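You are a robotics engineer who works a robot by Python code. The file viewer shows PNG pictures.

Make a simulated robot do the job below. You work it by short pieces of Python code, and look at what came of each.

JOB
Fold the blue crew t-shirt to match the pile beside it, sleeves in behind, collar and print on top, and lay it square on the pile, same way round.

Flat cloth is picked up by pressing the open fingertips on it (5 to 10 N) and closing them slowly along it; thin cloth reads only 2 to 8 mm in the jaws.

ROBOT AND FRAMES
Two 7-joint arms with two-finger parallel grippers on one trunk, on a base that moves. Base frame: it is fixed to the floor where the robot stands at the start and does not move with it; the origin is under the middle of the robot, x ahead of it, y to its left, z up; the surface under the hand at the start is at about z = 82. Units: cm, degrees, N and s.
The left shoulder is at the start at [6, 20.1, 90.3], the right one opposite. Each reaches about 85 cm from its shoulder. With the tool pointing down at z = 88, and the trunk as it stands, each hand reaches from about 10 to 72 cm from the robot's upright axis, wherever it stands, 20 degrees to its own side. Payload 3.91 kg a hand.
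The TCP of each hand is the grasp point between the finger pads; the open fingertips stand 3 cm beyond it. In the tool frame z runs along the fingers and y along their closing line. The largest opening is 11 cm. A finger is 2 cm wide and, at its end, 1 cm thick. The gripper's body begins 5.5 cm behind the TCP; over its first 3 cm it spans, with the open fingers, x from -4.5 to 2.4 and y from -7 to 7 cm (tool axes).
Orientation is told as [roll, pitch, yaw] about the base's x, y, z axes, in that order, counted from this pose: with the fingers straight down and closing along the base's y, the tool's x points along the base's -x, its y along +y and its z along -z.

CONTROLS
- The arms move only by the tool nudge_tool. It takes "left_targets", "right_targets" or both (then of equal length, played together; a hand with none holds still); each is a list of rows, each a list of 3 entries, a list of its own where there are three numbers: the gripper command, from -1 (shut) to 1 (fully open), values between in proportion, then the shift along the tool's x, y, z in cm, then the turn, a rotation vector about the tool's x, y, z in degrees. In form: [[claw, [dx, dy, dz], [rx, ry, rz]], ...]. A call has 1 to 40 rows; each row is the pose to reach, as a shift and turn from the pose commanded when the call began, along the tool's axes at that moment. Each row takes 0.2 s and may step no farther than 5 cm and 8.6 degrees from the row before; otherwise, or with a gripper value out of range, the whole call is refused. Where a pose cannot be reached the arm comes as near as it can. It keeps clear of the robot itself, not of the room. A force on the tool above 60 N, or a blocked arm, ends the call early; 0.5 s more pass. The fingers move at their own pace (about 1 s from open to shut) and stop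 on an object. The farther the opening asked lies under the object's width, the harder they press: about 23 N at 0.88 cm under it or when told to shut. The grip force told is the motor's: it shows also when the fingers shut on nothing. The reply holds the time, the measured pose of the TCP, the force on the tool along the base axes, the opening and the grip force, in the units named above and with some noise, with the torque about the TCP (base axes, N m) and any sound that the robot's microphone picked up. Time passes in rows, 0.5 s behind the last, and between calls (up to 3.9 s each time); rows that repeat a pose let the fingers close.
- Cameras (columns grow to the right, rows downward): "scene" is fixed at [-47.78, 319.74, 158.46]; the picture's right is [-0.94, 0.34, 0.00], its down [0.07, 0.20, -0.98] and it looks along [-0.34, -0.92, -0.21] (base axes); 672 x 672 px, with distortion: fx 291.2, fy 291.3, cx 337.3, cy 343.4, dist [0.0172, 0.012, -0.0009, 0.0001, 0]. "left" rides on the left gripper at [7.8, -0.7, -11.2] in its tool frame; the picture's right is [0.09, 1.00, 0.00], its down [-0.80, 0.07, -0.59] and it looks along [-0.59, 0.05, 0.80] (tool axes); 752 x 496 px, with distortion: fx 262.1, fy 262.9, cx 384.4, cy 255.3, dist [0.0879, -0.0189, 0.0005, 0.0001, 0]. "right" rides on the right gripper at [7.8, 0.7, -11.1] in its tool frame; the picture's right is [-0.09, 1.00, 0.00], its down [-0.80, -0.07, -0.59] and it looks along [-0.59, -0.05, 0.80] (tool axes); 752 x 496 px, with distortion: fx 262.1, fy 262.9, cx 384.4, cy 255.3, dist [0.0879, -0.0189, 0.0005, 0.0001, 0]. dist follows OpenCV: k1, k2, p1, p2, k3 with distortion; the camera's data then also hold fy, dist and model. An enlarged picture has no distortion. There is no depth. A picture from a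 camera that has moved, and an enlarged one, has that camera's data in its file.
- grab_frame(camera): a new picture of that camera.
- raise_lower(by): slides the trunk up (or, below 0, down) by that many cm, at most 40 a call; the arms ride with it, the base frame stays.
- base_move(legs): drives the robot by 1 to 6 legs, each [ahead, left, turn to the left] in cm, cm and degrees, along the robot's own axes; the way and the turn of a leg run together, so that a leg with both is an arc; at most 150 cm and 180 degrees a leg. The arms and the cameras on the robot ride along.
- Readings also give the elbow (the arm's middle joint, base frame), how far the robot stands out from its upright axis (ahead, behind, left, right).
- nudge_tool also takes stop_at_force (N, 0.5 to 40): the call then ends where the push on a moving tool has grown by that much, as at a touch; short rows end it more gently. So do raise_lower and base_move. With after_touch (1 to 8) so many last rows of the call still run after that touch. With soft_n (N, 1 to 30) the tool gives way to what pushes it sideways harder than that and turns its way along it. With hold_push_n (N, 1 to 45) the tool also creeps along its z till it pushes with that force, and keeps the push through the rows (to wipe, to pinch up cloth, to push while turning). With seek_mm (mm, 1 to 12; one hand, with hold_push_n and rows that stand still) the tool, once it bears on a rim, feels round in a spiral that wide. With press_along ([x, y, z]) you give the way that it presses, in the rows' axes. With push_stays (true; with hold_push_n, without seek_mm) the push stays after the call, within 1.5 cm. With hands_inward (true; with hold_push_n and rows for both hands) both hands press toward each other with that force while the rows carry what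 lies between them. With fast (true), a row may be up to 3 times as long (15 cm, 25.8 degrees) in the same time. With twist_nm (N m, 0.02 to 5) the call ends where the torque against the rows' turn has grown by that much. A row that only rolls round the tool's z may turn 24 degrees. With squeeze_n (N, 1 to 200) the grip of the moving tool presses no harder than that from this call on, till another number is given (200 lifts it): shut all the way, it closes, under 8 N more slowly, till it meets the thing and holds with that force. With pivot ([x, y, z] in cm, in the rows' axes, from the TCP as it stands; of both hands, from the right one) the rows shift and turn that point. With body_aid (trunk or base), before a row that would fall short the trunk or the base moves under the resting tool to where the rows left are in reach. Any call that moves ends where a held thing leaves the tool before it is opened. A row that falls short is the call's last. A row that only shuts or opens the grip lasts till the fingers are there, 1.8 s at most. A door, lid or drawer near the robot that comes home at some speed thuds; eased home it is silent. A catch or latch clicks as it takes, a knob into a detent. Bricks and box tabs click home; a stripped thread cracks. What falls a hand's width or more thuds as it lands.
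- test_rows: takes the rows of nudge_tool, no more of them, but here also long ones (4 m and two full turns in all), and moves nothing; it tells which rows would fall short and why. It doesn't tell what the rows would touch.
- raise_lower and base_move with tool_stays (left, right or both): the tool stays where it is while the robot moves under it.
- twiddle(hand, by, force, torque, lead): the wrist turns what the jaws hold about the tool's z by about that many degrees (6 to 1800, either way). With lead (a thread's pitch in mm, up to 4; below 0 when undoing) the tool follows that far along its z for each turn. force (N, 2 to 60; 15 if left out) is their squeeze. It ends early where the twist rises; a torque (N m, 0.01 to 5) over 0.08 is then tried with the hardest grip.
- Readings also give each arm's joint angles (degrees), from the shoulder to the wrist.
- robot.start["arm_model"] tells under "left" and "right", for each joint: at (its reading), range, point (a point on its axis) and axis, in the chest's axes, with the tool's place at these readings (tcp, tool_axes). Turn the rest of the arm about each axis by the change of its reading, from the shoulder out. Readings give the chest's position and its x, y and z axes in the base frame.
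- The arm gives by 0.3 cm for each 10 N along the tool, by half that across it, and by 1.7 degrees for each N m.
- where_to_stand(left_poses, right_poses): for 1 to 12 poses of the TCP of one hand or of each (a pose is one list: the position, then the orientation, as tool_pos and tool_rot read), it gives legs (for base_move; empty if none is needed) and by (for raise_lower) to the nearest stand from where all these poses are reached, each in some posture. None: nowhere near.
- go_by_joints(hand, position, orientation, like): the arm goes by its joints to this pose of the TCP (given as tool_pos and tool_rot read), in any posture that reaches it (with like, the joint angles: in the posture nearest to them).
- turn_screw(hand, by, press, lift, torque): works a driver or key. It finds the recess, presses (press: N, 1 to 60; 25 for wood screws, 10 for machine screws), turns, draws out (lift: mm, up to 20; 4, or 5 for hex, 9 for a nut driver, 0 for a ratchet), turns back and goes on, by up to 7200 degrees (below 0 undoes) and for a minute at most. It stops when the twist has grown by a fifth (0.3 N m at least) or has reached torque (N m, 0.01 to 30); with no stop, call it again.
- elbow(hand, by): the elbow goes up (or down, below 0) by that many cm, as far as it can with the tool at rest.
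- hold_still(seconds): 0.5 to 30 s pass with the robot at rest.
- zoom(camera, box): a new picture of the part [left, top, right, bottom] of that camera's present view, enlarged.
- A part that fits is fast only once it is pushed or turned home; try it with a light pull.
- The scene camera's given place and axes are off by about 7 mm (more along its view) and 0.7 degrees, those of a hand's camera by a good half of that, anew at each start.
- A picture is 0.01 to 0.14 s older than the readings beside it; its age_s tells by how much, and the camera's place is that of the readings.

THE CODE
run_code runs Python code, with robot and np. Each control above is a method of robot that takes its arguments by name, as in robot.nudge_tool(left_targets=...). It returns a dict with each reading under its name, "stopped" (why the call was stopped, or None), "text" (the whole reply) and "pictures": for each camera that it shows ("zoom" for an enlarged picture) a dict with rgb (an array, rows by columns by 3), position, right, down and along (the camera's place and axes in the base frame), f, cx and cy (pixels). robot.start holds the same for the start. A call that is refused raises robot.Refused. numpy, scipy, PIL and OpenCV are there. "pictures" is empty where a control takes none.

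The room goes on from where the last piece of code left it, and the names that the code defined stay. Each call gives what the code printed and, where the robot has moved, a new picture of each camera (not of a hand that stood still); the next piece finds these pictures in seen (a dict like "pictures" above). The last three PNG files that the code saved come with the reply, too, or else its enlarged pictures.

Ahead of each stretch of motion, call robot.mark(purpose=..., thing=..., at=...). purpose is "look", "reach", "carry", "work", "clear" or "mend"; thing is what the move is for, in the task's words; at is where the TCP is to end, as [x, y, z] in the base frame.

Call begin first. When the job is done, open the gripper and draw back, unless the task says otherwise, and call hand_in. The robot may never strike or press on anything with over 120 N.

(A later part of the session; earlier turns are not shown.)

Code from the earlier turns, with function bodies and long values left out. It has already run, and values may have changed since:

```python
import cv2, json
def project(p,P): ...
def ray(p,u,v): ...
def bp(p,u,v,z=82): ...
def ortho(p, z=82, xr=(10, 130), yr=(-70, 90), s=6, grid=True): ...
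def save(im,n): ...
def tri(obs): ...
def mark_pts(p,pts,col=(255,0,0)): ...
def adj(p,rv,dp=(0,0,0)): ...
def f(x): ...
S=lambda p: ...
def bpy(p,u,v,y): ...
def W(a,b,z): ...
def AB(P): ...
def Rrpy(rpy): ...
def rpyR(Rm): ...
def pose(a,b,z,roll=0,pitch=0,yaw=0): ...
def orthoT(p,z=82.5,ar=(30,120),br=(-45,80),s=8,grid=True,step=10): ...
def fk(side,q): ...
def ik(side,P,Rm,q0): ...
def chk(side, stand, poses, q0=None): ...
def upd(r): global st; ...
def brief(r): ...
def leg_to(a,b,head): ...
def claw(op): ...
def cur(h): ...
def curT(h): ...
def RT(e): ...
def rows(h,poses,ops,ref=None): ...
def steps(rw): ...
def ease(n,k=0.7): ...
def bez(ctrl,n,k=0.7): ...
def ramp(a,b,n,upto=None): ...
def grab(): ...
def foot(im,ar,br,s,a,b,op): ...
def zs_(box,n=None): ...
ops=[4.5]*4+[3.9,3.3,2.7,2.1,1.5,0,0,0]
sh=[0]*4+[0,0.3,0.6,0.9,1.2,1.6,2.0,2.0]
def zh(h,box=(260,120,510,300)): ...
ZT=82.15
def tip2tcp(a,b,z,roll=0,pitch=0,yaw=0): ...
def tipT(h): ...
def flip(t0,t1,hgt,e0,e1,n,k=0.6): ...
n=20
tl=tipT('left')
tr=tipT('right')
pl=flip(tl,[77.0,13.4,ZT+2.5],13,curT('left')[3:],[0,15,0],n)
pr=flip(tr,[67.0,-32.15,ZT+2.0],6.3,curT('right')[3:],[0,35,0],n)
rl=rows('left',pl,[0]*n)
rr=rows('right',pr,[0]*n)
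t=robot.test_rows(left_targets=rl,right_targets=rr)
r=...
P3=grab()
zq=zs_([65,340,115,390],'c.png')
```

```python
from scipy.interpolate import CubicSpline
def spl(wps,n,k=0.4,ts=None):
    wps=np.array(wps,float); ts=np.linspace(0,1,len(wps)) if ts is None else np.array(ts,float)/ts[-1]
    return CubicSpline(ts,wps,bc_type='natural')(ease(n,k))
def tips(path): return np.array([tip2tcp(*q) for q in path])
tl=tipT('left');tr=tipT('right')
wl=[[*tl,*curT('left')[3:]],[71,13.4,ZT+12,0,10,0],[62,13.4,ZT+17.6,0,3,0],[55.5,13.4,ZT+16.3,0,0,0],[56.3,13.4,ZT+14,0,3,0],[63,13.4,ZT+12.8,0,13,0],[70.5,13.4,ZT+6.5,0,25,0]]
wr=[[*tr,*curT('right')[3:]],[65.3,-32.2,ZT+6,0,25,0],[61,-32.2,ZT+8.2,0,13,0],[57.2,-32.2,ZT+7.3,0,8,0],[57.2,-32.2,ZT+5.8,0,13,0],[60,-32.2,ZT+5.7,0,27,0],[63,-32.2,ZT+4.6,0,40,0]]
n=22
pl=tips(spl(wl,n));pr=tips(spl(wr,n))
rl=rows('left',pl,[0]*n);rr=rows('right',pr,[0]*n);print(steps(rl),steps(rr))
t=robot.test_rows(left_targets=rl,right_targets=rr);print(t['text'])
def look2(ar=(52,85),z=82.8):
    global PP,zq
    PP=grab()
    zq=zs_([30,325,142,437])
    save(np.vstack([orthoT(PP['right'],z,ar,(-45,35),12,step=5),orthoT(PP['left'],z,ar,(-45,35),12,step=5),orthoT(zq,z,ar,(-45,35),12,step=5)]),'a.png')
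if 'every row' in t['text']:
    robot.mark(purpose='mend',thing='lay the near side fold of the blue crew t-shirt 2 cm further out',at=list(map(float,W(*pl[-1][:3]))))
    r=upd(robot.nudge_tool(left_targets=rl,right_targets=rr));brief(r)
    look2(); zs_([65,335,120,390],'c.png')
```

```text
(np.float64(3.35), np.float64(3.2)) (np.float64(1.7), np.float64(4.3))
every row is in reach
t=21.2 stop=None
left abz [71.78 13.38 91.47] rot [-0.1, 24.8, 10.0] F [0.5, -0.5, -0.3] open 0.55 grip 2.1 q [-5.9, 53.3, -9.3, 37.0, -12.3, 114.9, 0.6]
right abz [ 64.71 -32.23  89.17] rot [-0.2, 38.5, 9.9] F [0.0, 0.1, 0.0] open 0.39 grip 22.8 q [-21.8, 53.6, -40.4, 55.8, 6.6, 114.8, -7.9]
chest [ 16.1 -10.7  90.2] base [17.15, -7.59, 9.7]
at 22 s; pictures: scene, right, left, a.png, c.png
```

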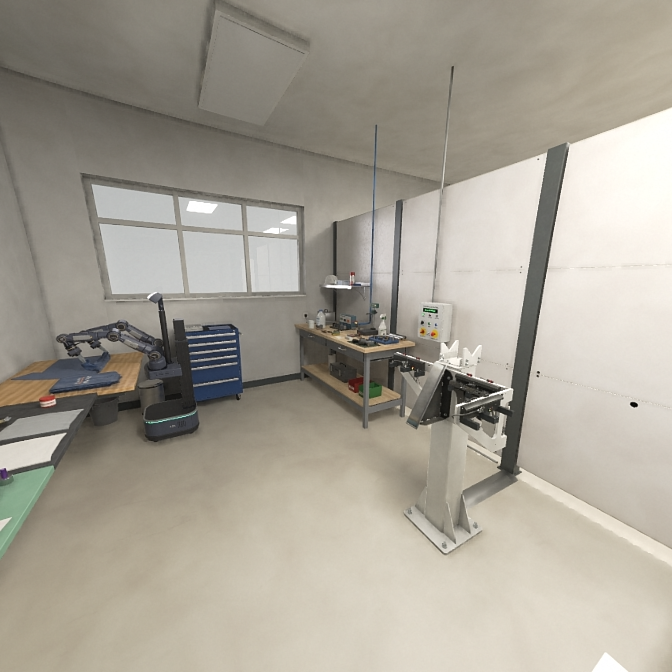

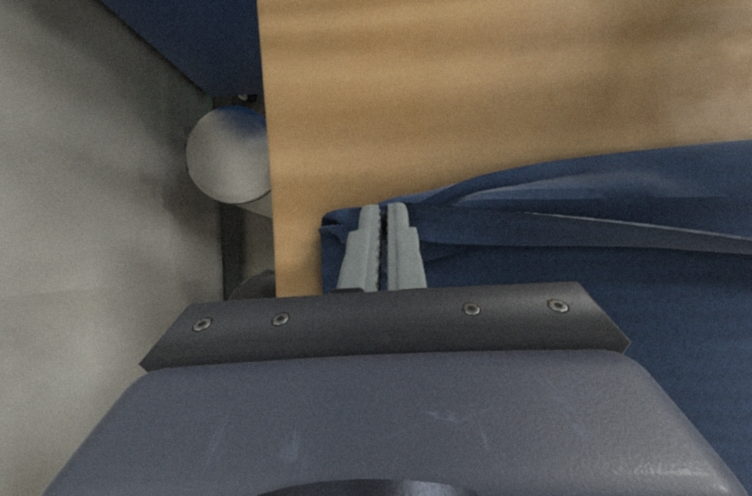

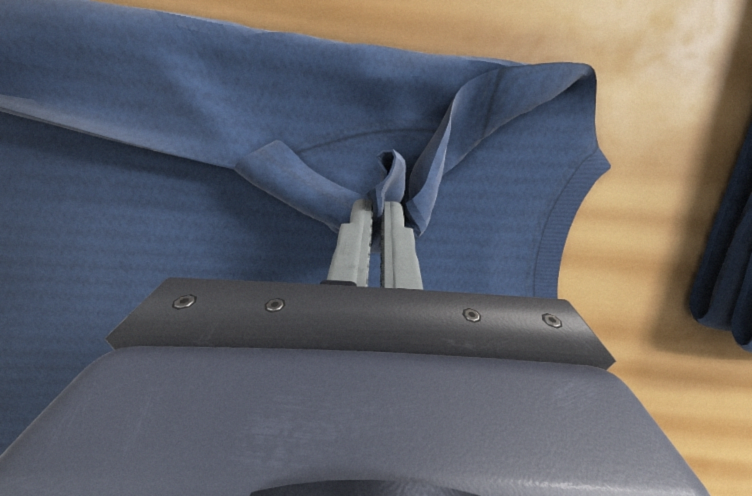

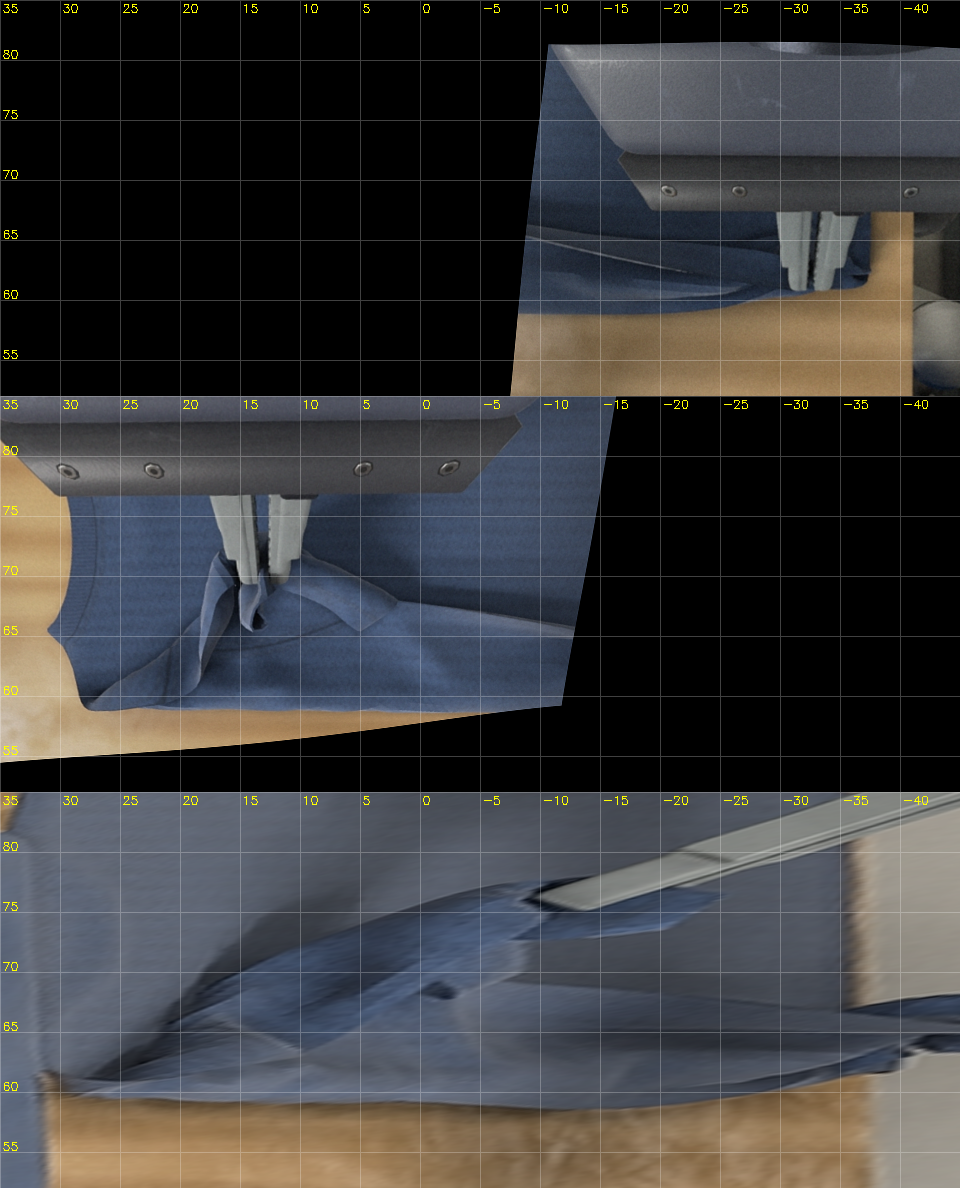

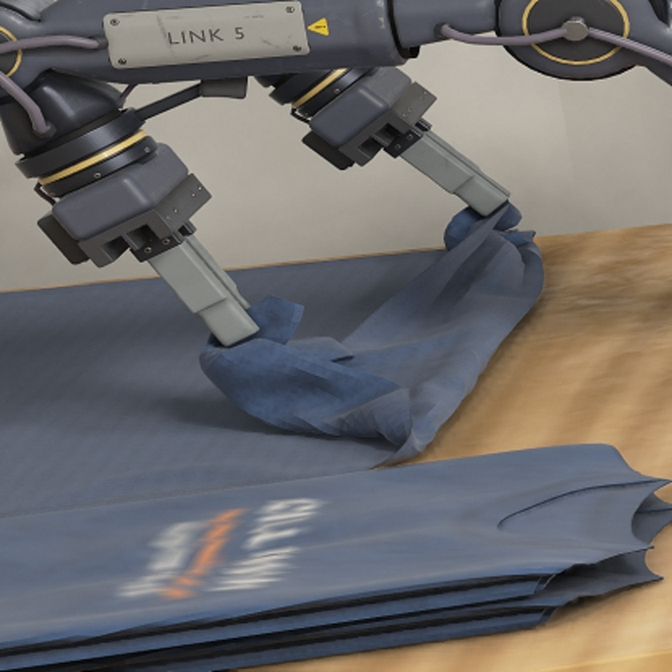

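```python
tl=tipT('left');tr=tipT('right')
wl=[[71.4,13.4,ZT+5.9,0,24,0],[72.3,13.4,ZT+5.2,0,24,0],[72.8,13.4,ZT+4.8,0,24,0]]+[[72.8,13.4,ZT+4.8,0,24,0]]*3+[[73.8,13.4,ZT+5.2,0,21,0],[75.5,13.4,ZT+6.0,0,16,0],[77.3,13.4,ZT+7.5,0,11,0],[78.8,13.4,ZT+9.8,0,6,0],[79.6,13.4,ZT+12,0,2,0],[80,13.4,ZT+13,0,0,0]]
wr=[[63.5,-32.2,ZT+4.2,0,38,0],[64.1,-32.2,ZT+3.7,0,38,0],[64.5,-32.2,ZT+3.4,0,38,0]]+[[64.5,-32.2,ZT+3.4,0,38,0]]*3+[[65.5,-32.2,ZT+3.5,0,35,0],[67.3,-32.2,ZT+4.2,0,29,0],[69.3,-32.2,ZT+6.0,0,21,0],[71,-32.2,ZT+8.8,0,13,0],[72.3,-32.2,ZT+11.5,0,5,0],[73,-32.2,ZT+13,0,0,0]]
ops=[0,0,0]+[4.5]*9
rl=rows('left',tips(wl),ops);rr=rows('right',tips(wr),ops);print(steps(rl),steps(rr))
t=robot.test_rows(left_targets=rl,right_targets=rr);print(t['text'])
if 'every row' in t['text']:
    robot.mark(purpose='clear',thing='near side of the blue crew t-shirt',at=list(map(float,W(*tips(wl)[-1][:3]))))
    r=upd(robot.nudge_tool(left_targets=rl,right_targets=rr));brief(r)
    look2(); zs_([65,335,120,390],'c.png')
```

```text
(np.float64(2.65), np.float64(5.0)) (np.float64(3.2), np.float64(8.0))
left hand would fall short: row 3 (row 3: joint 6 at its end (1 is at the shoulder); short by 0.3 cm and 1.0 degrees; another posture of the arm reaches the last pose; with body_aid the robot looks for a place from which the rows are in reach)
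right hand would fall short: row 1, 2, 3, 4, 5, 6 (row 1: joint 6 at its end (1 is at the shoulder); short by 1.0 cm and 1.0 degrees; another posture of the arm reaches the last pose; with body_aid the robot looks for a place from which the rows are in reach)
at 22 s; pictures: scene
```

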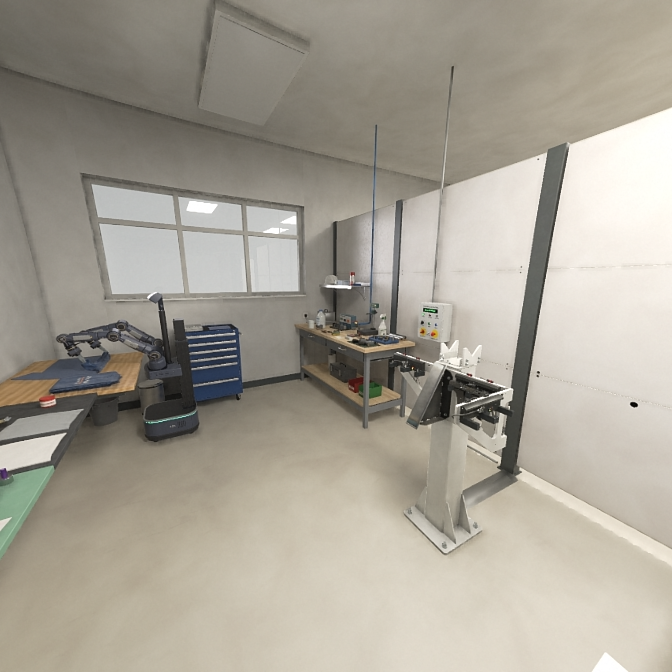

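```python
for i,(a_,b_) in enumerate(zip([23,22,21,21,21,21,18,14,10,6,2,0],[37,35.5,35,35,35,35,32,27,20,12,5,0])):
    wl[i][4]=a_;wr[i][4]=b_
rl=rows('left',tips(wl),ops);rr=rows('right',tips(wr),ops,ref=pr[-1]);print(steps(rl),steps(rr))
t=robot.test_rows(left_targets=rl,right_targets=rr);print(t['text'])
if 'every row' in t['text']:
    robot.mark(purpose='clear',thing='near side of the blue crew t-shirt',at=list(map(float,W(*tips(wl)[-1][:3]))))
    r=upd(robot.nudge_tool(left_targets=rl,right_targets=rr));brief(r)
    look2(); zs_([65,335,120,390],'c.png')
```

```text
(np.float64(2.66), np.float64(4.0)) (np.float64(3.19), np.float64(8.0))
every row is in reach
t=25.3 stop=None
left abz [80.08 13.39 98.1 ] rot [0.1, 0.4, 10.1] F [0.2, -0.2, -0.1] open 4.55 grip 0.0 q [-6.7, 59.5, -9.0, 9.7, -13.4, 111.5, -2.5]
right abz [ 73.02 -32.14  98.08] rot [-0.3, 0.2, 10.2] F [0.1, -0.1, -0.1] open 4.48 grip 0.0 q [-28.1, 41.9, -41.3, 52.0, 5.9, 92.4, -4.8]
chest [ 16.1 -10.7  90.2] base [17.15, -7.58, 9.7]
at 25 s; pictures: scene, right, left, a.png, c.png
```

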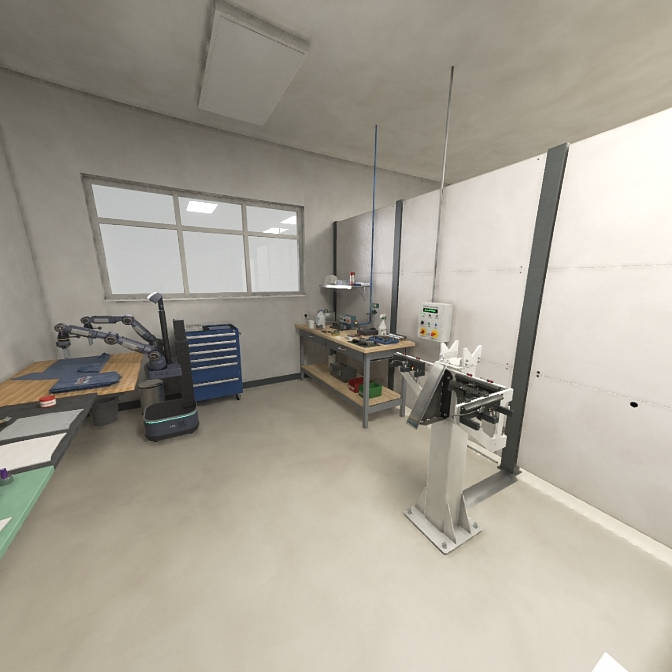

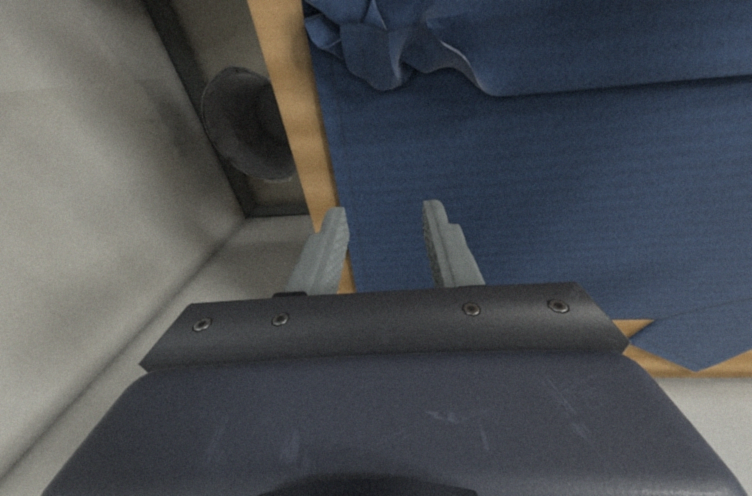

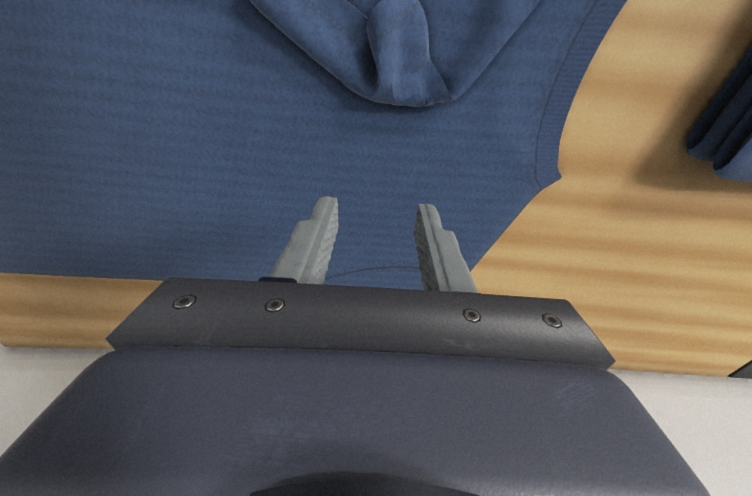

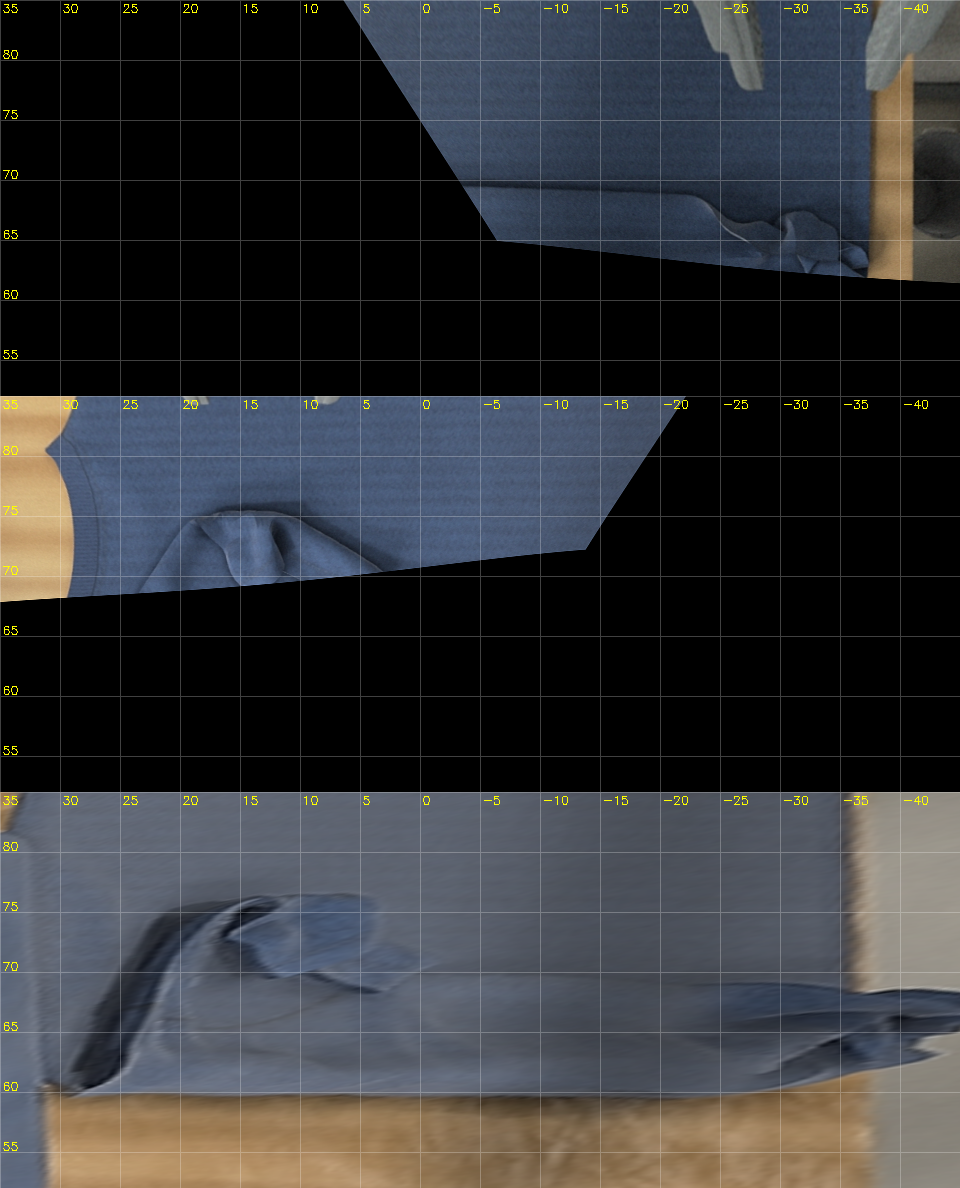

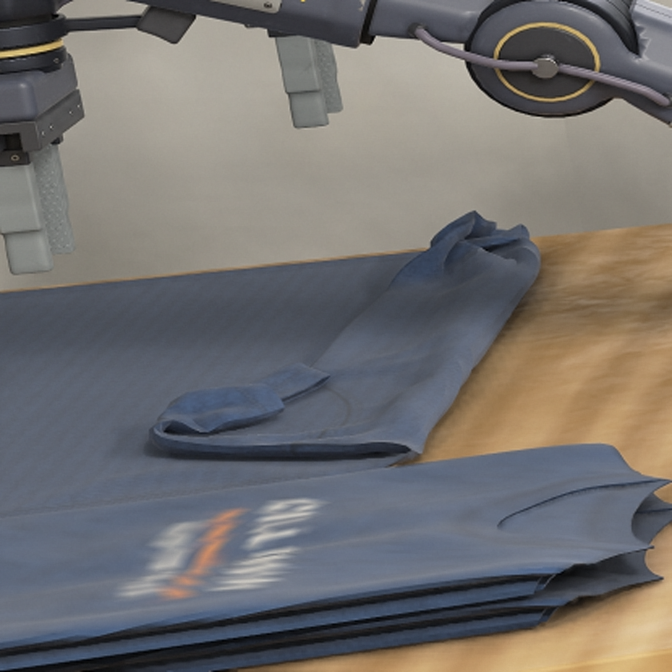

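```python
save(zh('right',(280,0,520,158))['rgb'],'a.png');save(zh('left',(240,0,520,185))['rgb'],'b.png');zs_([92,343,116,367],'c.png')
```

```text
at 25 s; pictures: a.png, b.png, c.png
```

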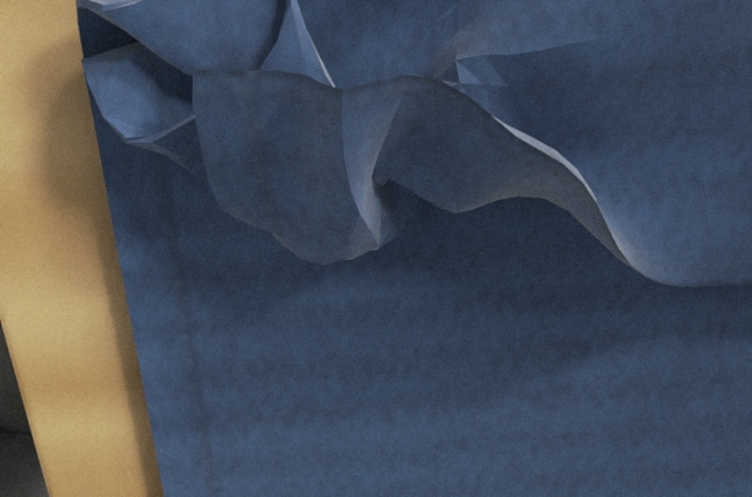

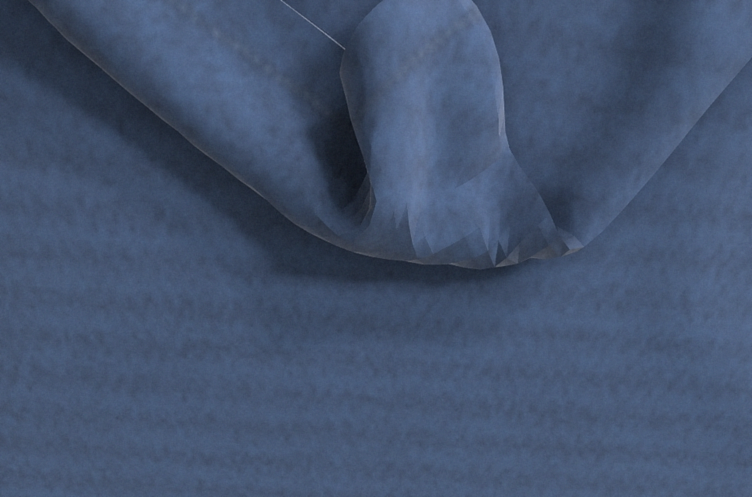

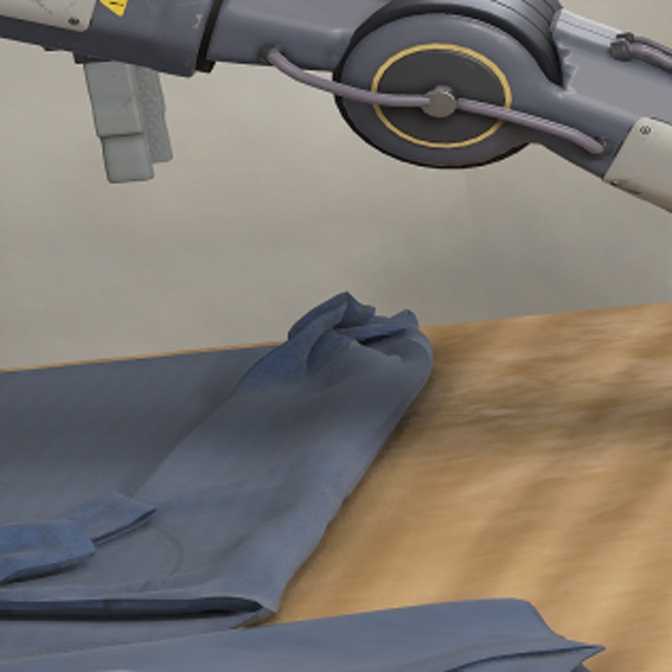

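```python
n=7
pl=bez([curT('left'),[68,13.4,97,0,0,0],tip2tcp(64.5,13.4,ZT+7)],n)
pr=bez([curT('right'),[64,-31,97.5,0,0,0],tip2tcp(60,-31,ZT+8)],n)
rl=rows('left',pl,[4.5]*n);rr=rows('right',pr,[4.5]*n);print(steps(rl),steps(rr))
P4=dict(PP)
robot.mark(purpose='mend',thing='rumpled hem corner and sleeve tip of the near flap',at=list(map(float,W(*pr[-1][:3]))))
r=upd(robot.nudge_tool(left_targets=rl,right_targets=rr));brief(r)
P5=grab()
zr5=zh('right',(270,130,530,300));zl5=zh('left',(240,130,500,300))
save(zr5['rgb'],'a.png');save(zl5['rgb'],'b.png')
save(np.hstack([orthoT(P5['left'],83.3,(55,80),(-2,30),20,step=5),orthoT(P5['right'],84,(55,80),(-42,-18),20,step=5)]),'c.png')
```

```text
(np.float64(3.28), np.float64(0.1)) (np.float64(2.74), np.float64(0.1))
t=27.1 stop=None
left abz [64.43 13.42 91.99] rot [-0.1, 0.0, 10.1] F [-0.1, -0.1, 0.0] open 4.55 grip 0.1 q [-12.7, 22.1, -10.3, 84.9, -16.7, 74.9, 7.9]
right abz [ 59.91 -30.96  93.13] rot [0.2, 0.0, 10.1] F [0.2, 0.0, -0.2] open 4.48 grip 0.0 q [-48.2, 21.3, -47.5, 93.5, -4.5, 72.6, 3.6]
chest [ 16.  -10.7  90.2] base [17.16, -7.58, 9.7]
at 27 s; pictures: scene, right, left, a.png, b.png, c.png
```

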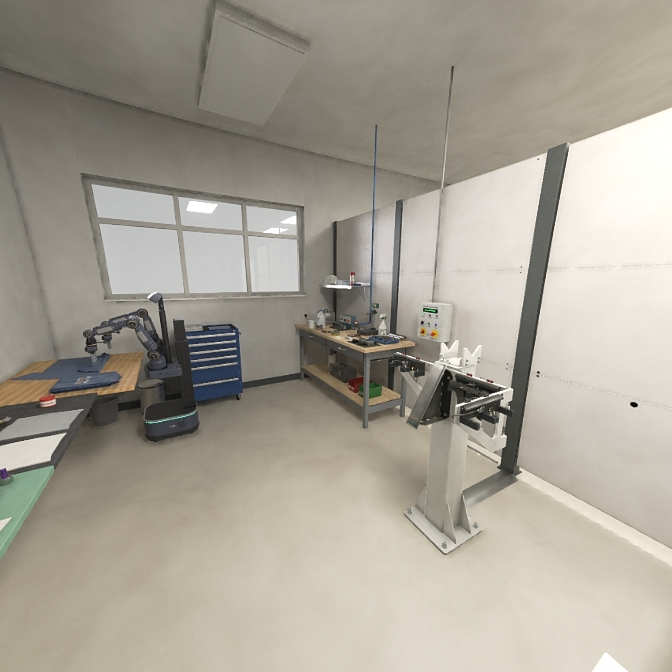

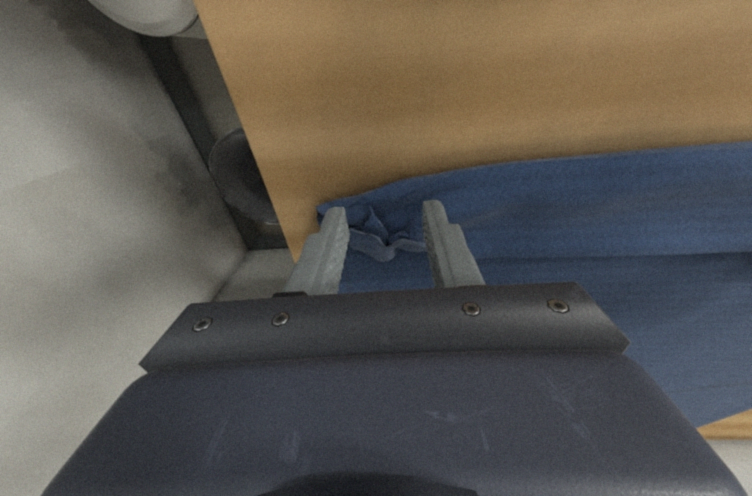

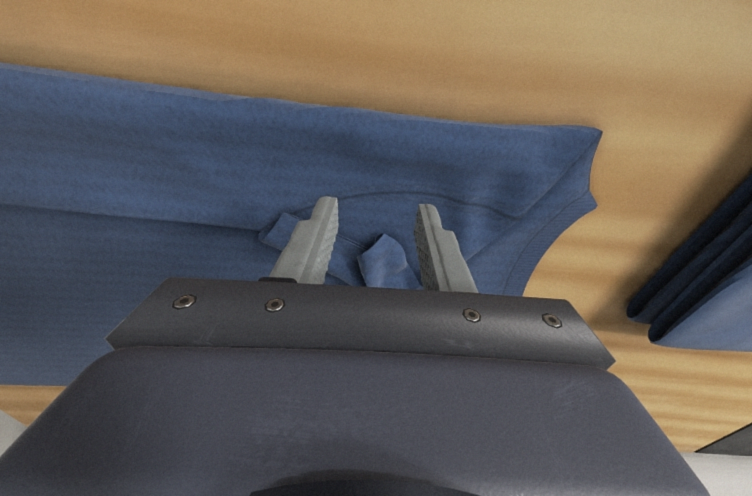

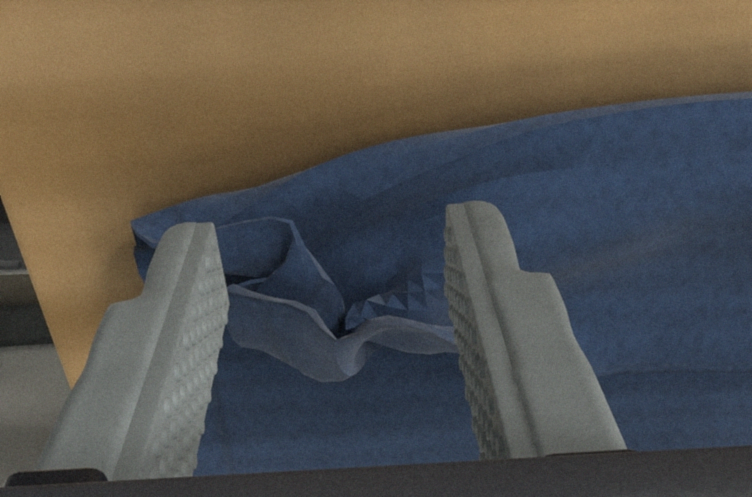

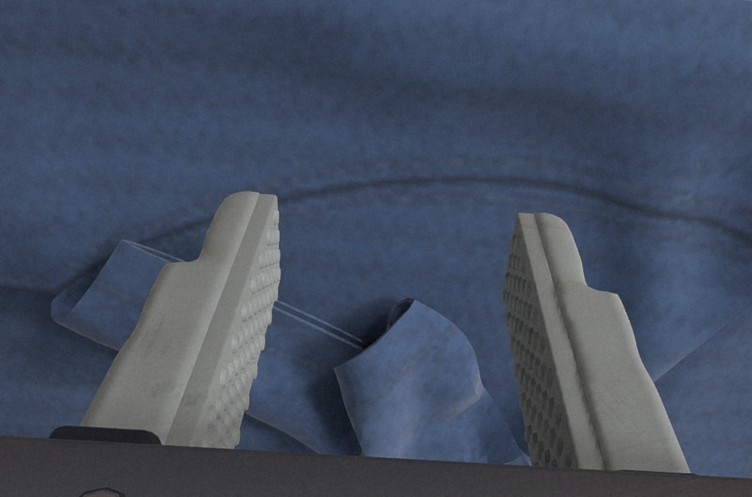

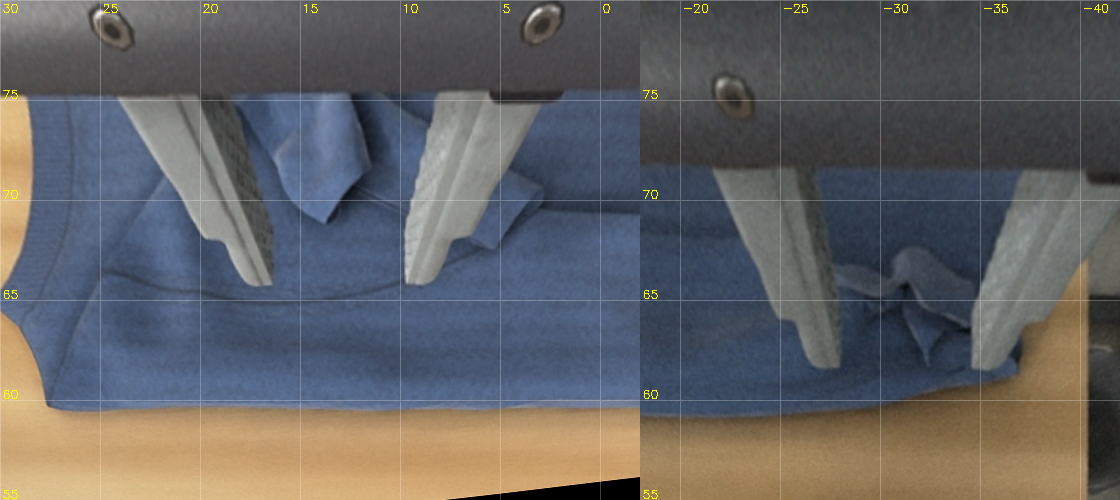

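```python
def crop(p,box,k=4):
    im=p['rgb'][box[1]:box[3],box[0]:box[2]]; im=cv2.resize(im,None,fx=k,fy=k,interpolation=cv2.INTER_CUBIC)
    return np.clip((im/255.)**0.7*300,0,255).astype(np.uint8)
def bright(im): return np.clip((im/255.)**0.75*330,0,255).astype(np.uint8)
zr6=zh('right',(300,175,440,268));save(bright(zr6['rgb']),'a.png')
save(crop(P4['right'],(290,0,520,120),4),'b.png')
zq6=zs_([92,343,116,367]);save(bright(zq6['rgb']),'c.png')
def T(obs):
    X,res=tri(obs);return AB(X).round(2),res
print('corner',T([(P4['right'],280+193*240/752,75*240/752),(zr5,229,287)]))
print('peak',T([(P4['right'],280+293*240/752,0),(zr5,292,220)]))
print('bulge',T([(P4['right'],280+335*240/752,262*240/752),(zr5,335,381)]))
print('wall',T([(P4['right'],280+410*240/752,76*240/752),(zr5,385,317)]))
```

```text
corner (array([ 63.4 , -34.4 ,  84.64]), array([0.04, 0.04]))
peak (array([ 62.25, -32.31,  82.96]), array([0.13, 0.13]))
bulge (array([ 66.86, -31.58,  84.99]), array([0.03, 0.03]))
wall (array([ 63.88, -29.88,  86.12]), array([0.04, 0.04]))
at 27 s; pictures: a.png, b.png, c.png
```

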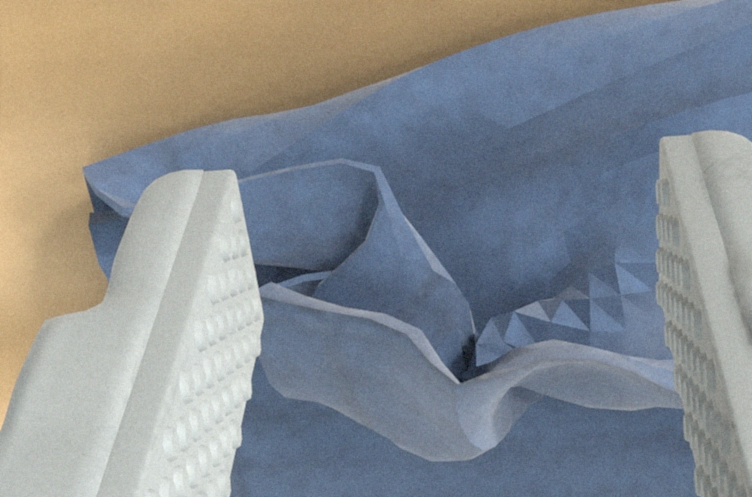

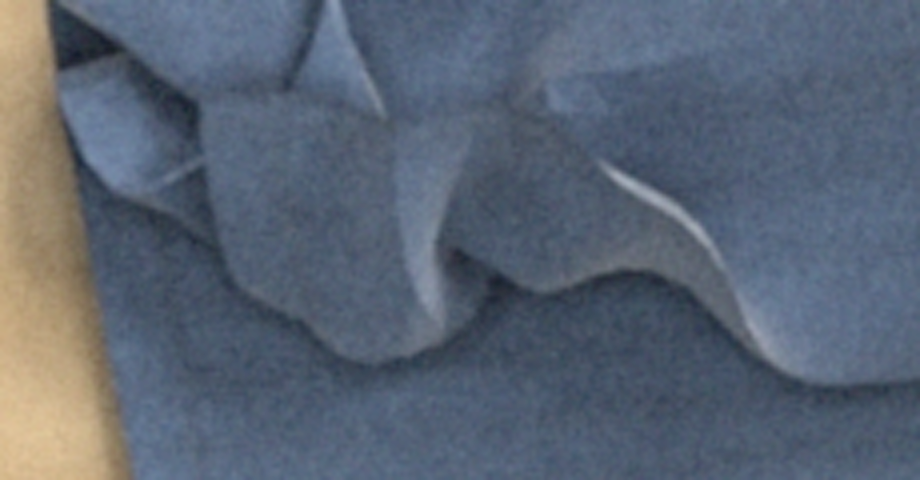

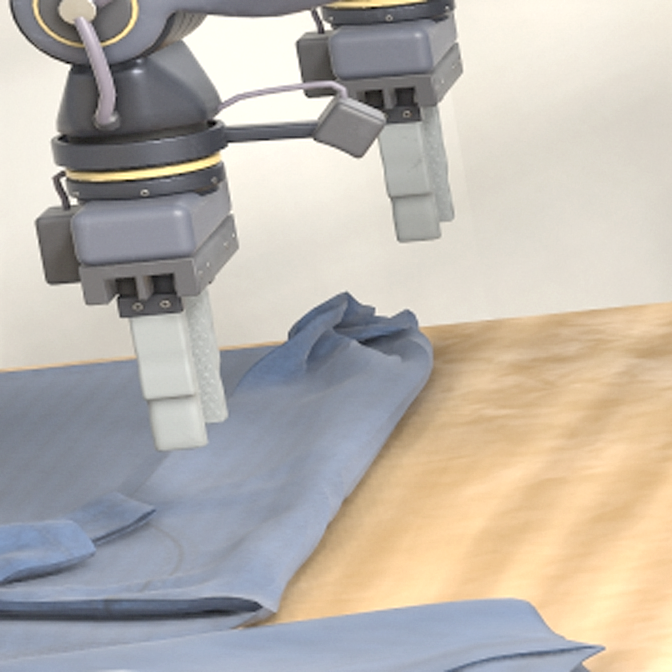

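```python
n=12
gl=tip2tcp(66.5,13.7,ZT+1.3,4,0,-90);gr=tip2tcp(61.5,-30.6,ZT+1.5,-4,0,55)
cl=curT('left');cr=curT('right')
pl=bez([cl,[66.5,13.7,cl[2]-1,3,0,-70],gl],n,k=0.15);pr=bez([cr,[61.3,-30.6,cr[2]-0.5,-3,0,50],gr],n,k=0.4)
rl=rows('left',pl,[0.3]*n);rr=rows('right',pr,[0.3]*n);print(steps(rl),steps(rr))
t=robot.test_rows(left_targets=rl,right_targets=rr);print(t['text'])
```

```text
(np.float64(0.95), np.float64(8.5)) (np.float64(1.03), np.float64(6.3))
every row is in reach
at 27 s; pictures: scene
```

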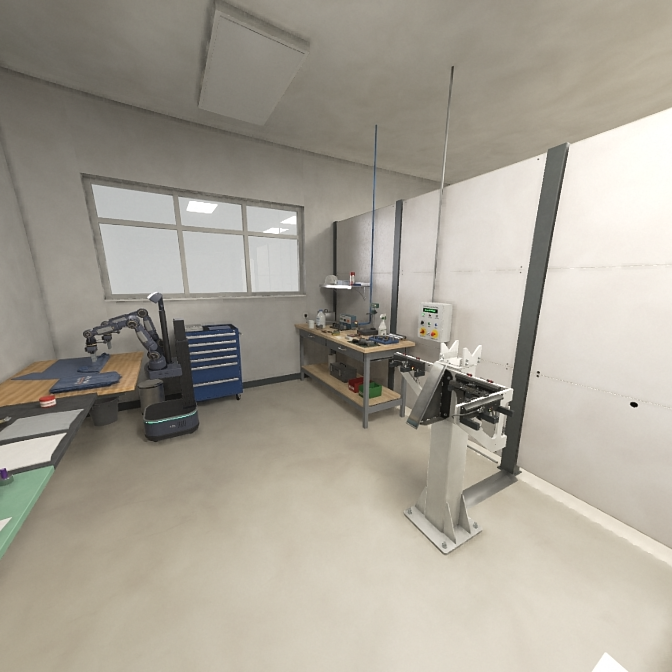

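```python
save(crop(P4['right'],(100,60,360,330),3),'a.png')
for u,v in [(255,215),(290,213),(255,203),(290,201)]:
    print(u,v,AB(bp(P4['right'],u,v,0)).round(1),AB(bp(P4['right'],u,v,10)).round(1))
print(AB(bp(P4['right'],650,377,82.05)),AB(bp(P4['left'],650,374,82.05)))
```

```text
255 215 [117.5 -95.7   0. ] [112.7 -89.9  10. ]
290 213 [117.6 -79.8   0. ] [112.8 -75.4  10. ]
255 203 [111.8 -93.5   0. ] [107.5 -87.8  10. ]
290 201 [111.9 -78.    0. ] [107.6 -73.7  10. ]
[114.81139594  10.43756185  82.05      ] [113.55322106  62.92709375  82.05      ]
at 27 s; pictures: a.png
```

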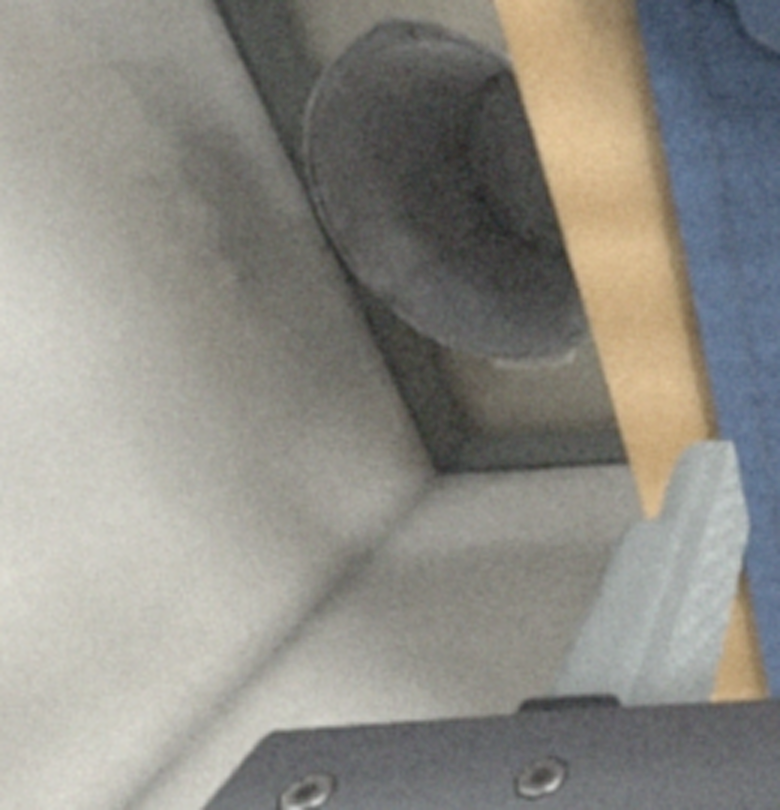

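```python
robot.mark(purpose='mend',thing='smooth the curled hem corner and sleeve tip of the near flap',at=list(map(float,W(72,13.7,85.8))))
r=upd(robot.nudge_tool(left_targets=rl,right_targets=rr));brief(r)
ops=[0.3]*6+list(np.linspace(1.3,11,13))+[11]
sh=[0]*7+[(o-0.3)/2 for o in np.linspace(1.3,11,13)]
rl=[[claw(o),[0,float(s_),0],[0,0,0]] for o,s_ in zip(ops,sh)]
rr=[[claw(o),[0,-float(s_),0],[0,0,0]] for o,s_ in zip(ops,sh)]
r=upd(robot.nudge_tool(left_targets=rl,right_targets=rr,hold_push_n=4));brief(r)
look2(); zs_([65,335,120,390],'c.png')
```

```text
t=30.2 stop=None
left abz [66.36 13.71 86.47] rot [4.2, 0.2, -80.2] F [0.1, -0.1, -0.1] open 0.29 grip 0.0 q [0.9, 25.5, 4.4, 89.8, -25.1, 63.6, -76.7]
right abz [ 61.35 -30.43  86.64] rot [-4.2, 0.2, 65.1] F [-0.2, 0.2, 0.0] open 0.36 grip 0.0 q [-38.3, 24.6, -36.0, 100.1, -10.2, 58.4, -45.5]
chest [ 16.  -10.6  90.2] base [17.15, -7.59, 9.7]
t=35.1 stop=None
left abz [71.61 13.67 85.79] rot [3.8, 0.0, -80.1] F [-1.0, -0.4, 3.3] open 10.98 grip 0.8 q [1.1, 34.4, 4.5, 76.8, -24.7, 67.6, -78.7]
right abz [ 65.75 -33.55  85.47] rot [-3.4, 0.1, 64.9] F [-1.8, 1.5, 2.4] open 11.0 grip 0.1 q [-28.7, 30.7, -33.8, 90.8, -6.4, 59.8, -53.3]
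chest [ 16.  -10.6  90.2] base [17.15, -7.58, 9.7]
at 35 s; pictures: scene, right, left, a.png, c.png
```

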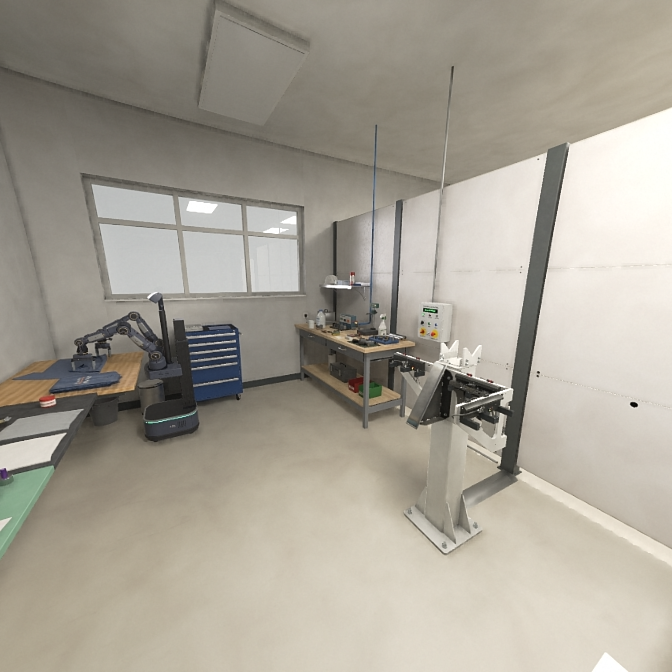

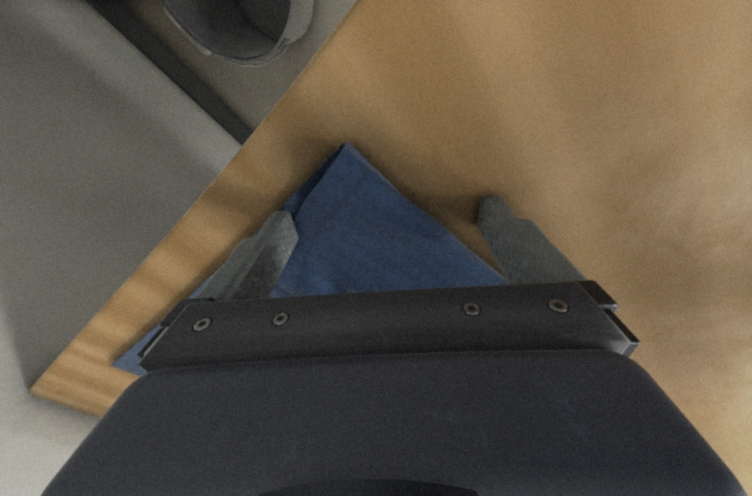

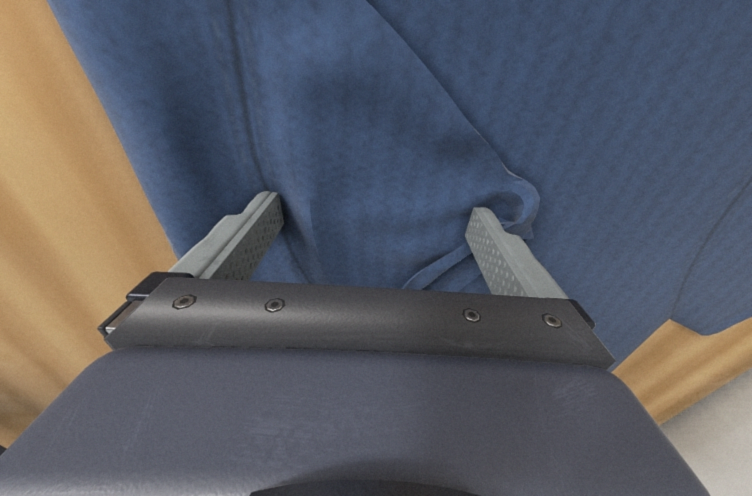

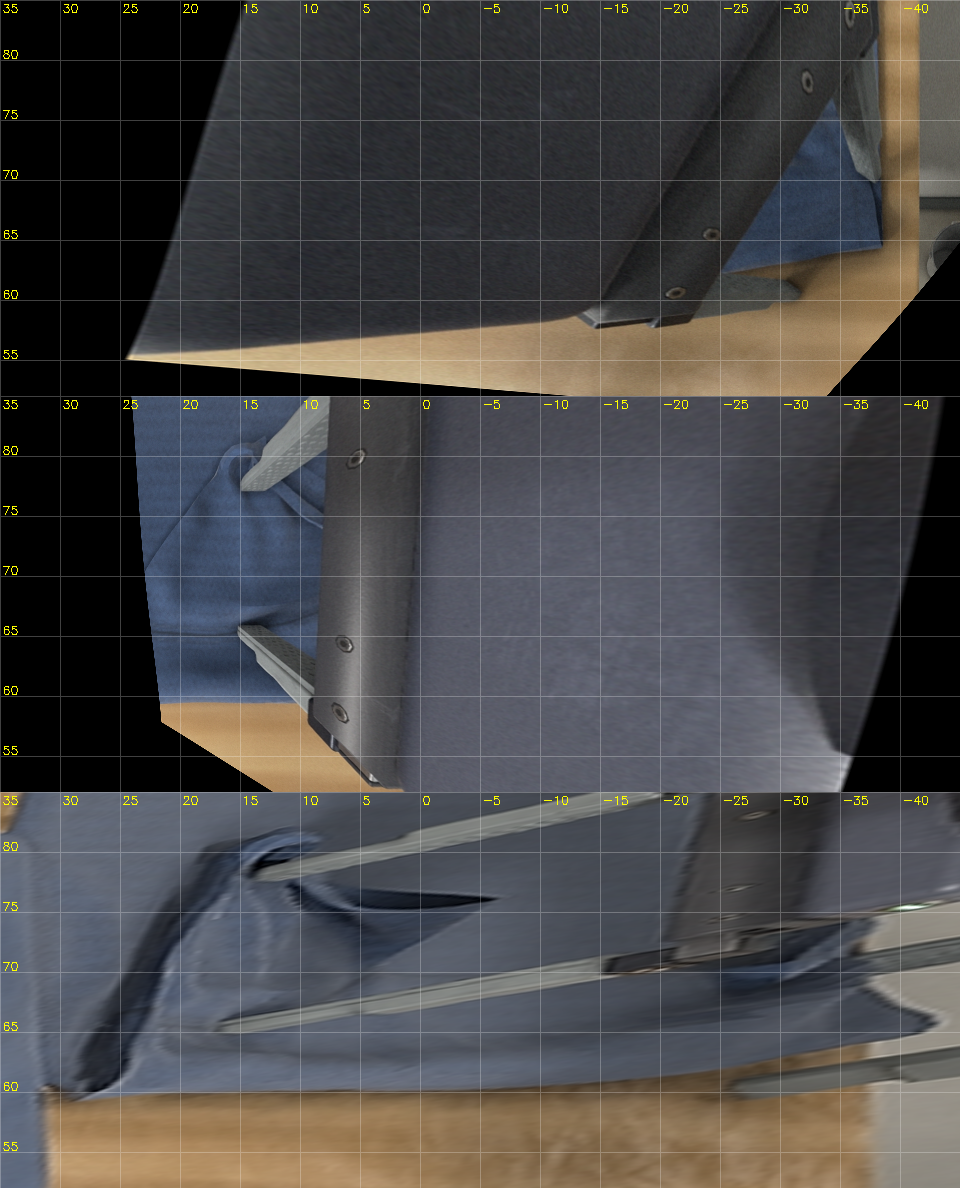

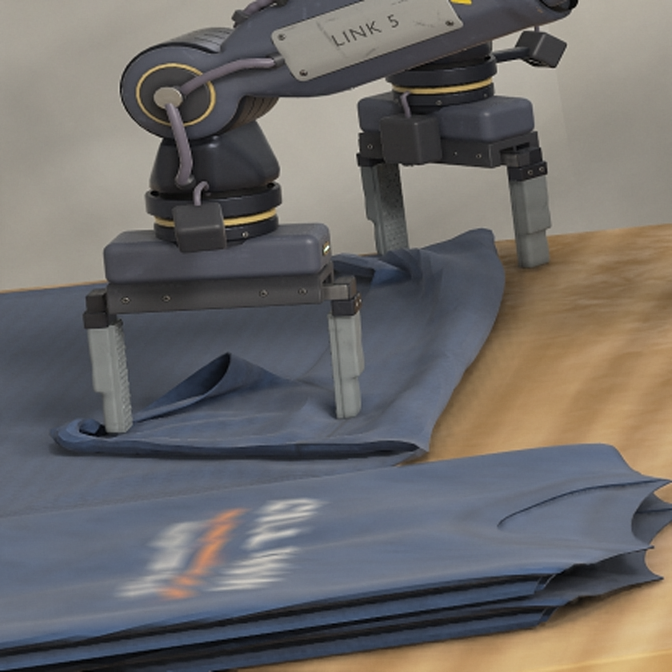

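```python
n=7
cl=curT('left');cr=curT('right')
pl=bez([cl,[cl[0],cl[1],92,2,0,-90],[74,14,100,0,0,-90]],n);pr=bez([cr,[cr[0],cr[1],92,-2,0,57],[66,-35,97,0,0,85]],n)
rl=rows('left',pl,[11]*n);rr=rows('right',pr,[11]*n);print(steps(rl),steps(rr))
robot.mark(purpose='clear',thing='near flap of the blue crew t-shirt',at=list(map(float,W(*pr[-1][:3]))))
r=upd(robot.nudge_tool(left_targets=rl,right_targets=rr));brief(r)
look2(ar=(55,100)); zs_([65,335,120,390],'c.png');zr7=zh('right',(230,100,540,305));save(bright(zr7['rgb']),'b.png')
```

```text
(np.float64(2.77), np.float64(0.7)) (np.float64(2.32), np.float64(6.7))
t=37.2 stop=None
left abz [74.01 14.   99.94] rot [0.5, -0.1, -80.1] F [0.4, -0.3, -0.1] open 10.98 grip 0.0 q [-4.2, 38.4, 5.6, 44.9, -23.5, 98.5, -84.6]
right abz [ 65.93 -35.07  96.96] rot [-0.5, 0.1, 95.2] F [0.3, 0.2, -0.1] open 11.0 grip 0.1 q [-25.0, 24.6, -26.5, 74.5, -9.6, 82.9, -83.6]
chest [ 16.  -10.7  90.2] base [17.15, -7.58, 9.7]
at 37 s; pictures: scene, right, left, a.png, c.png, b.png
```

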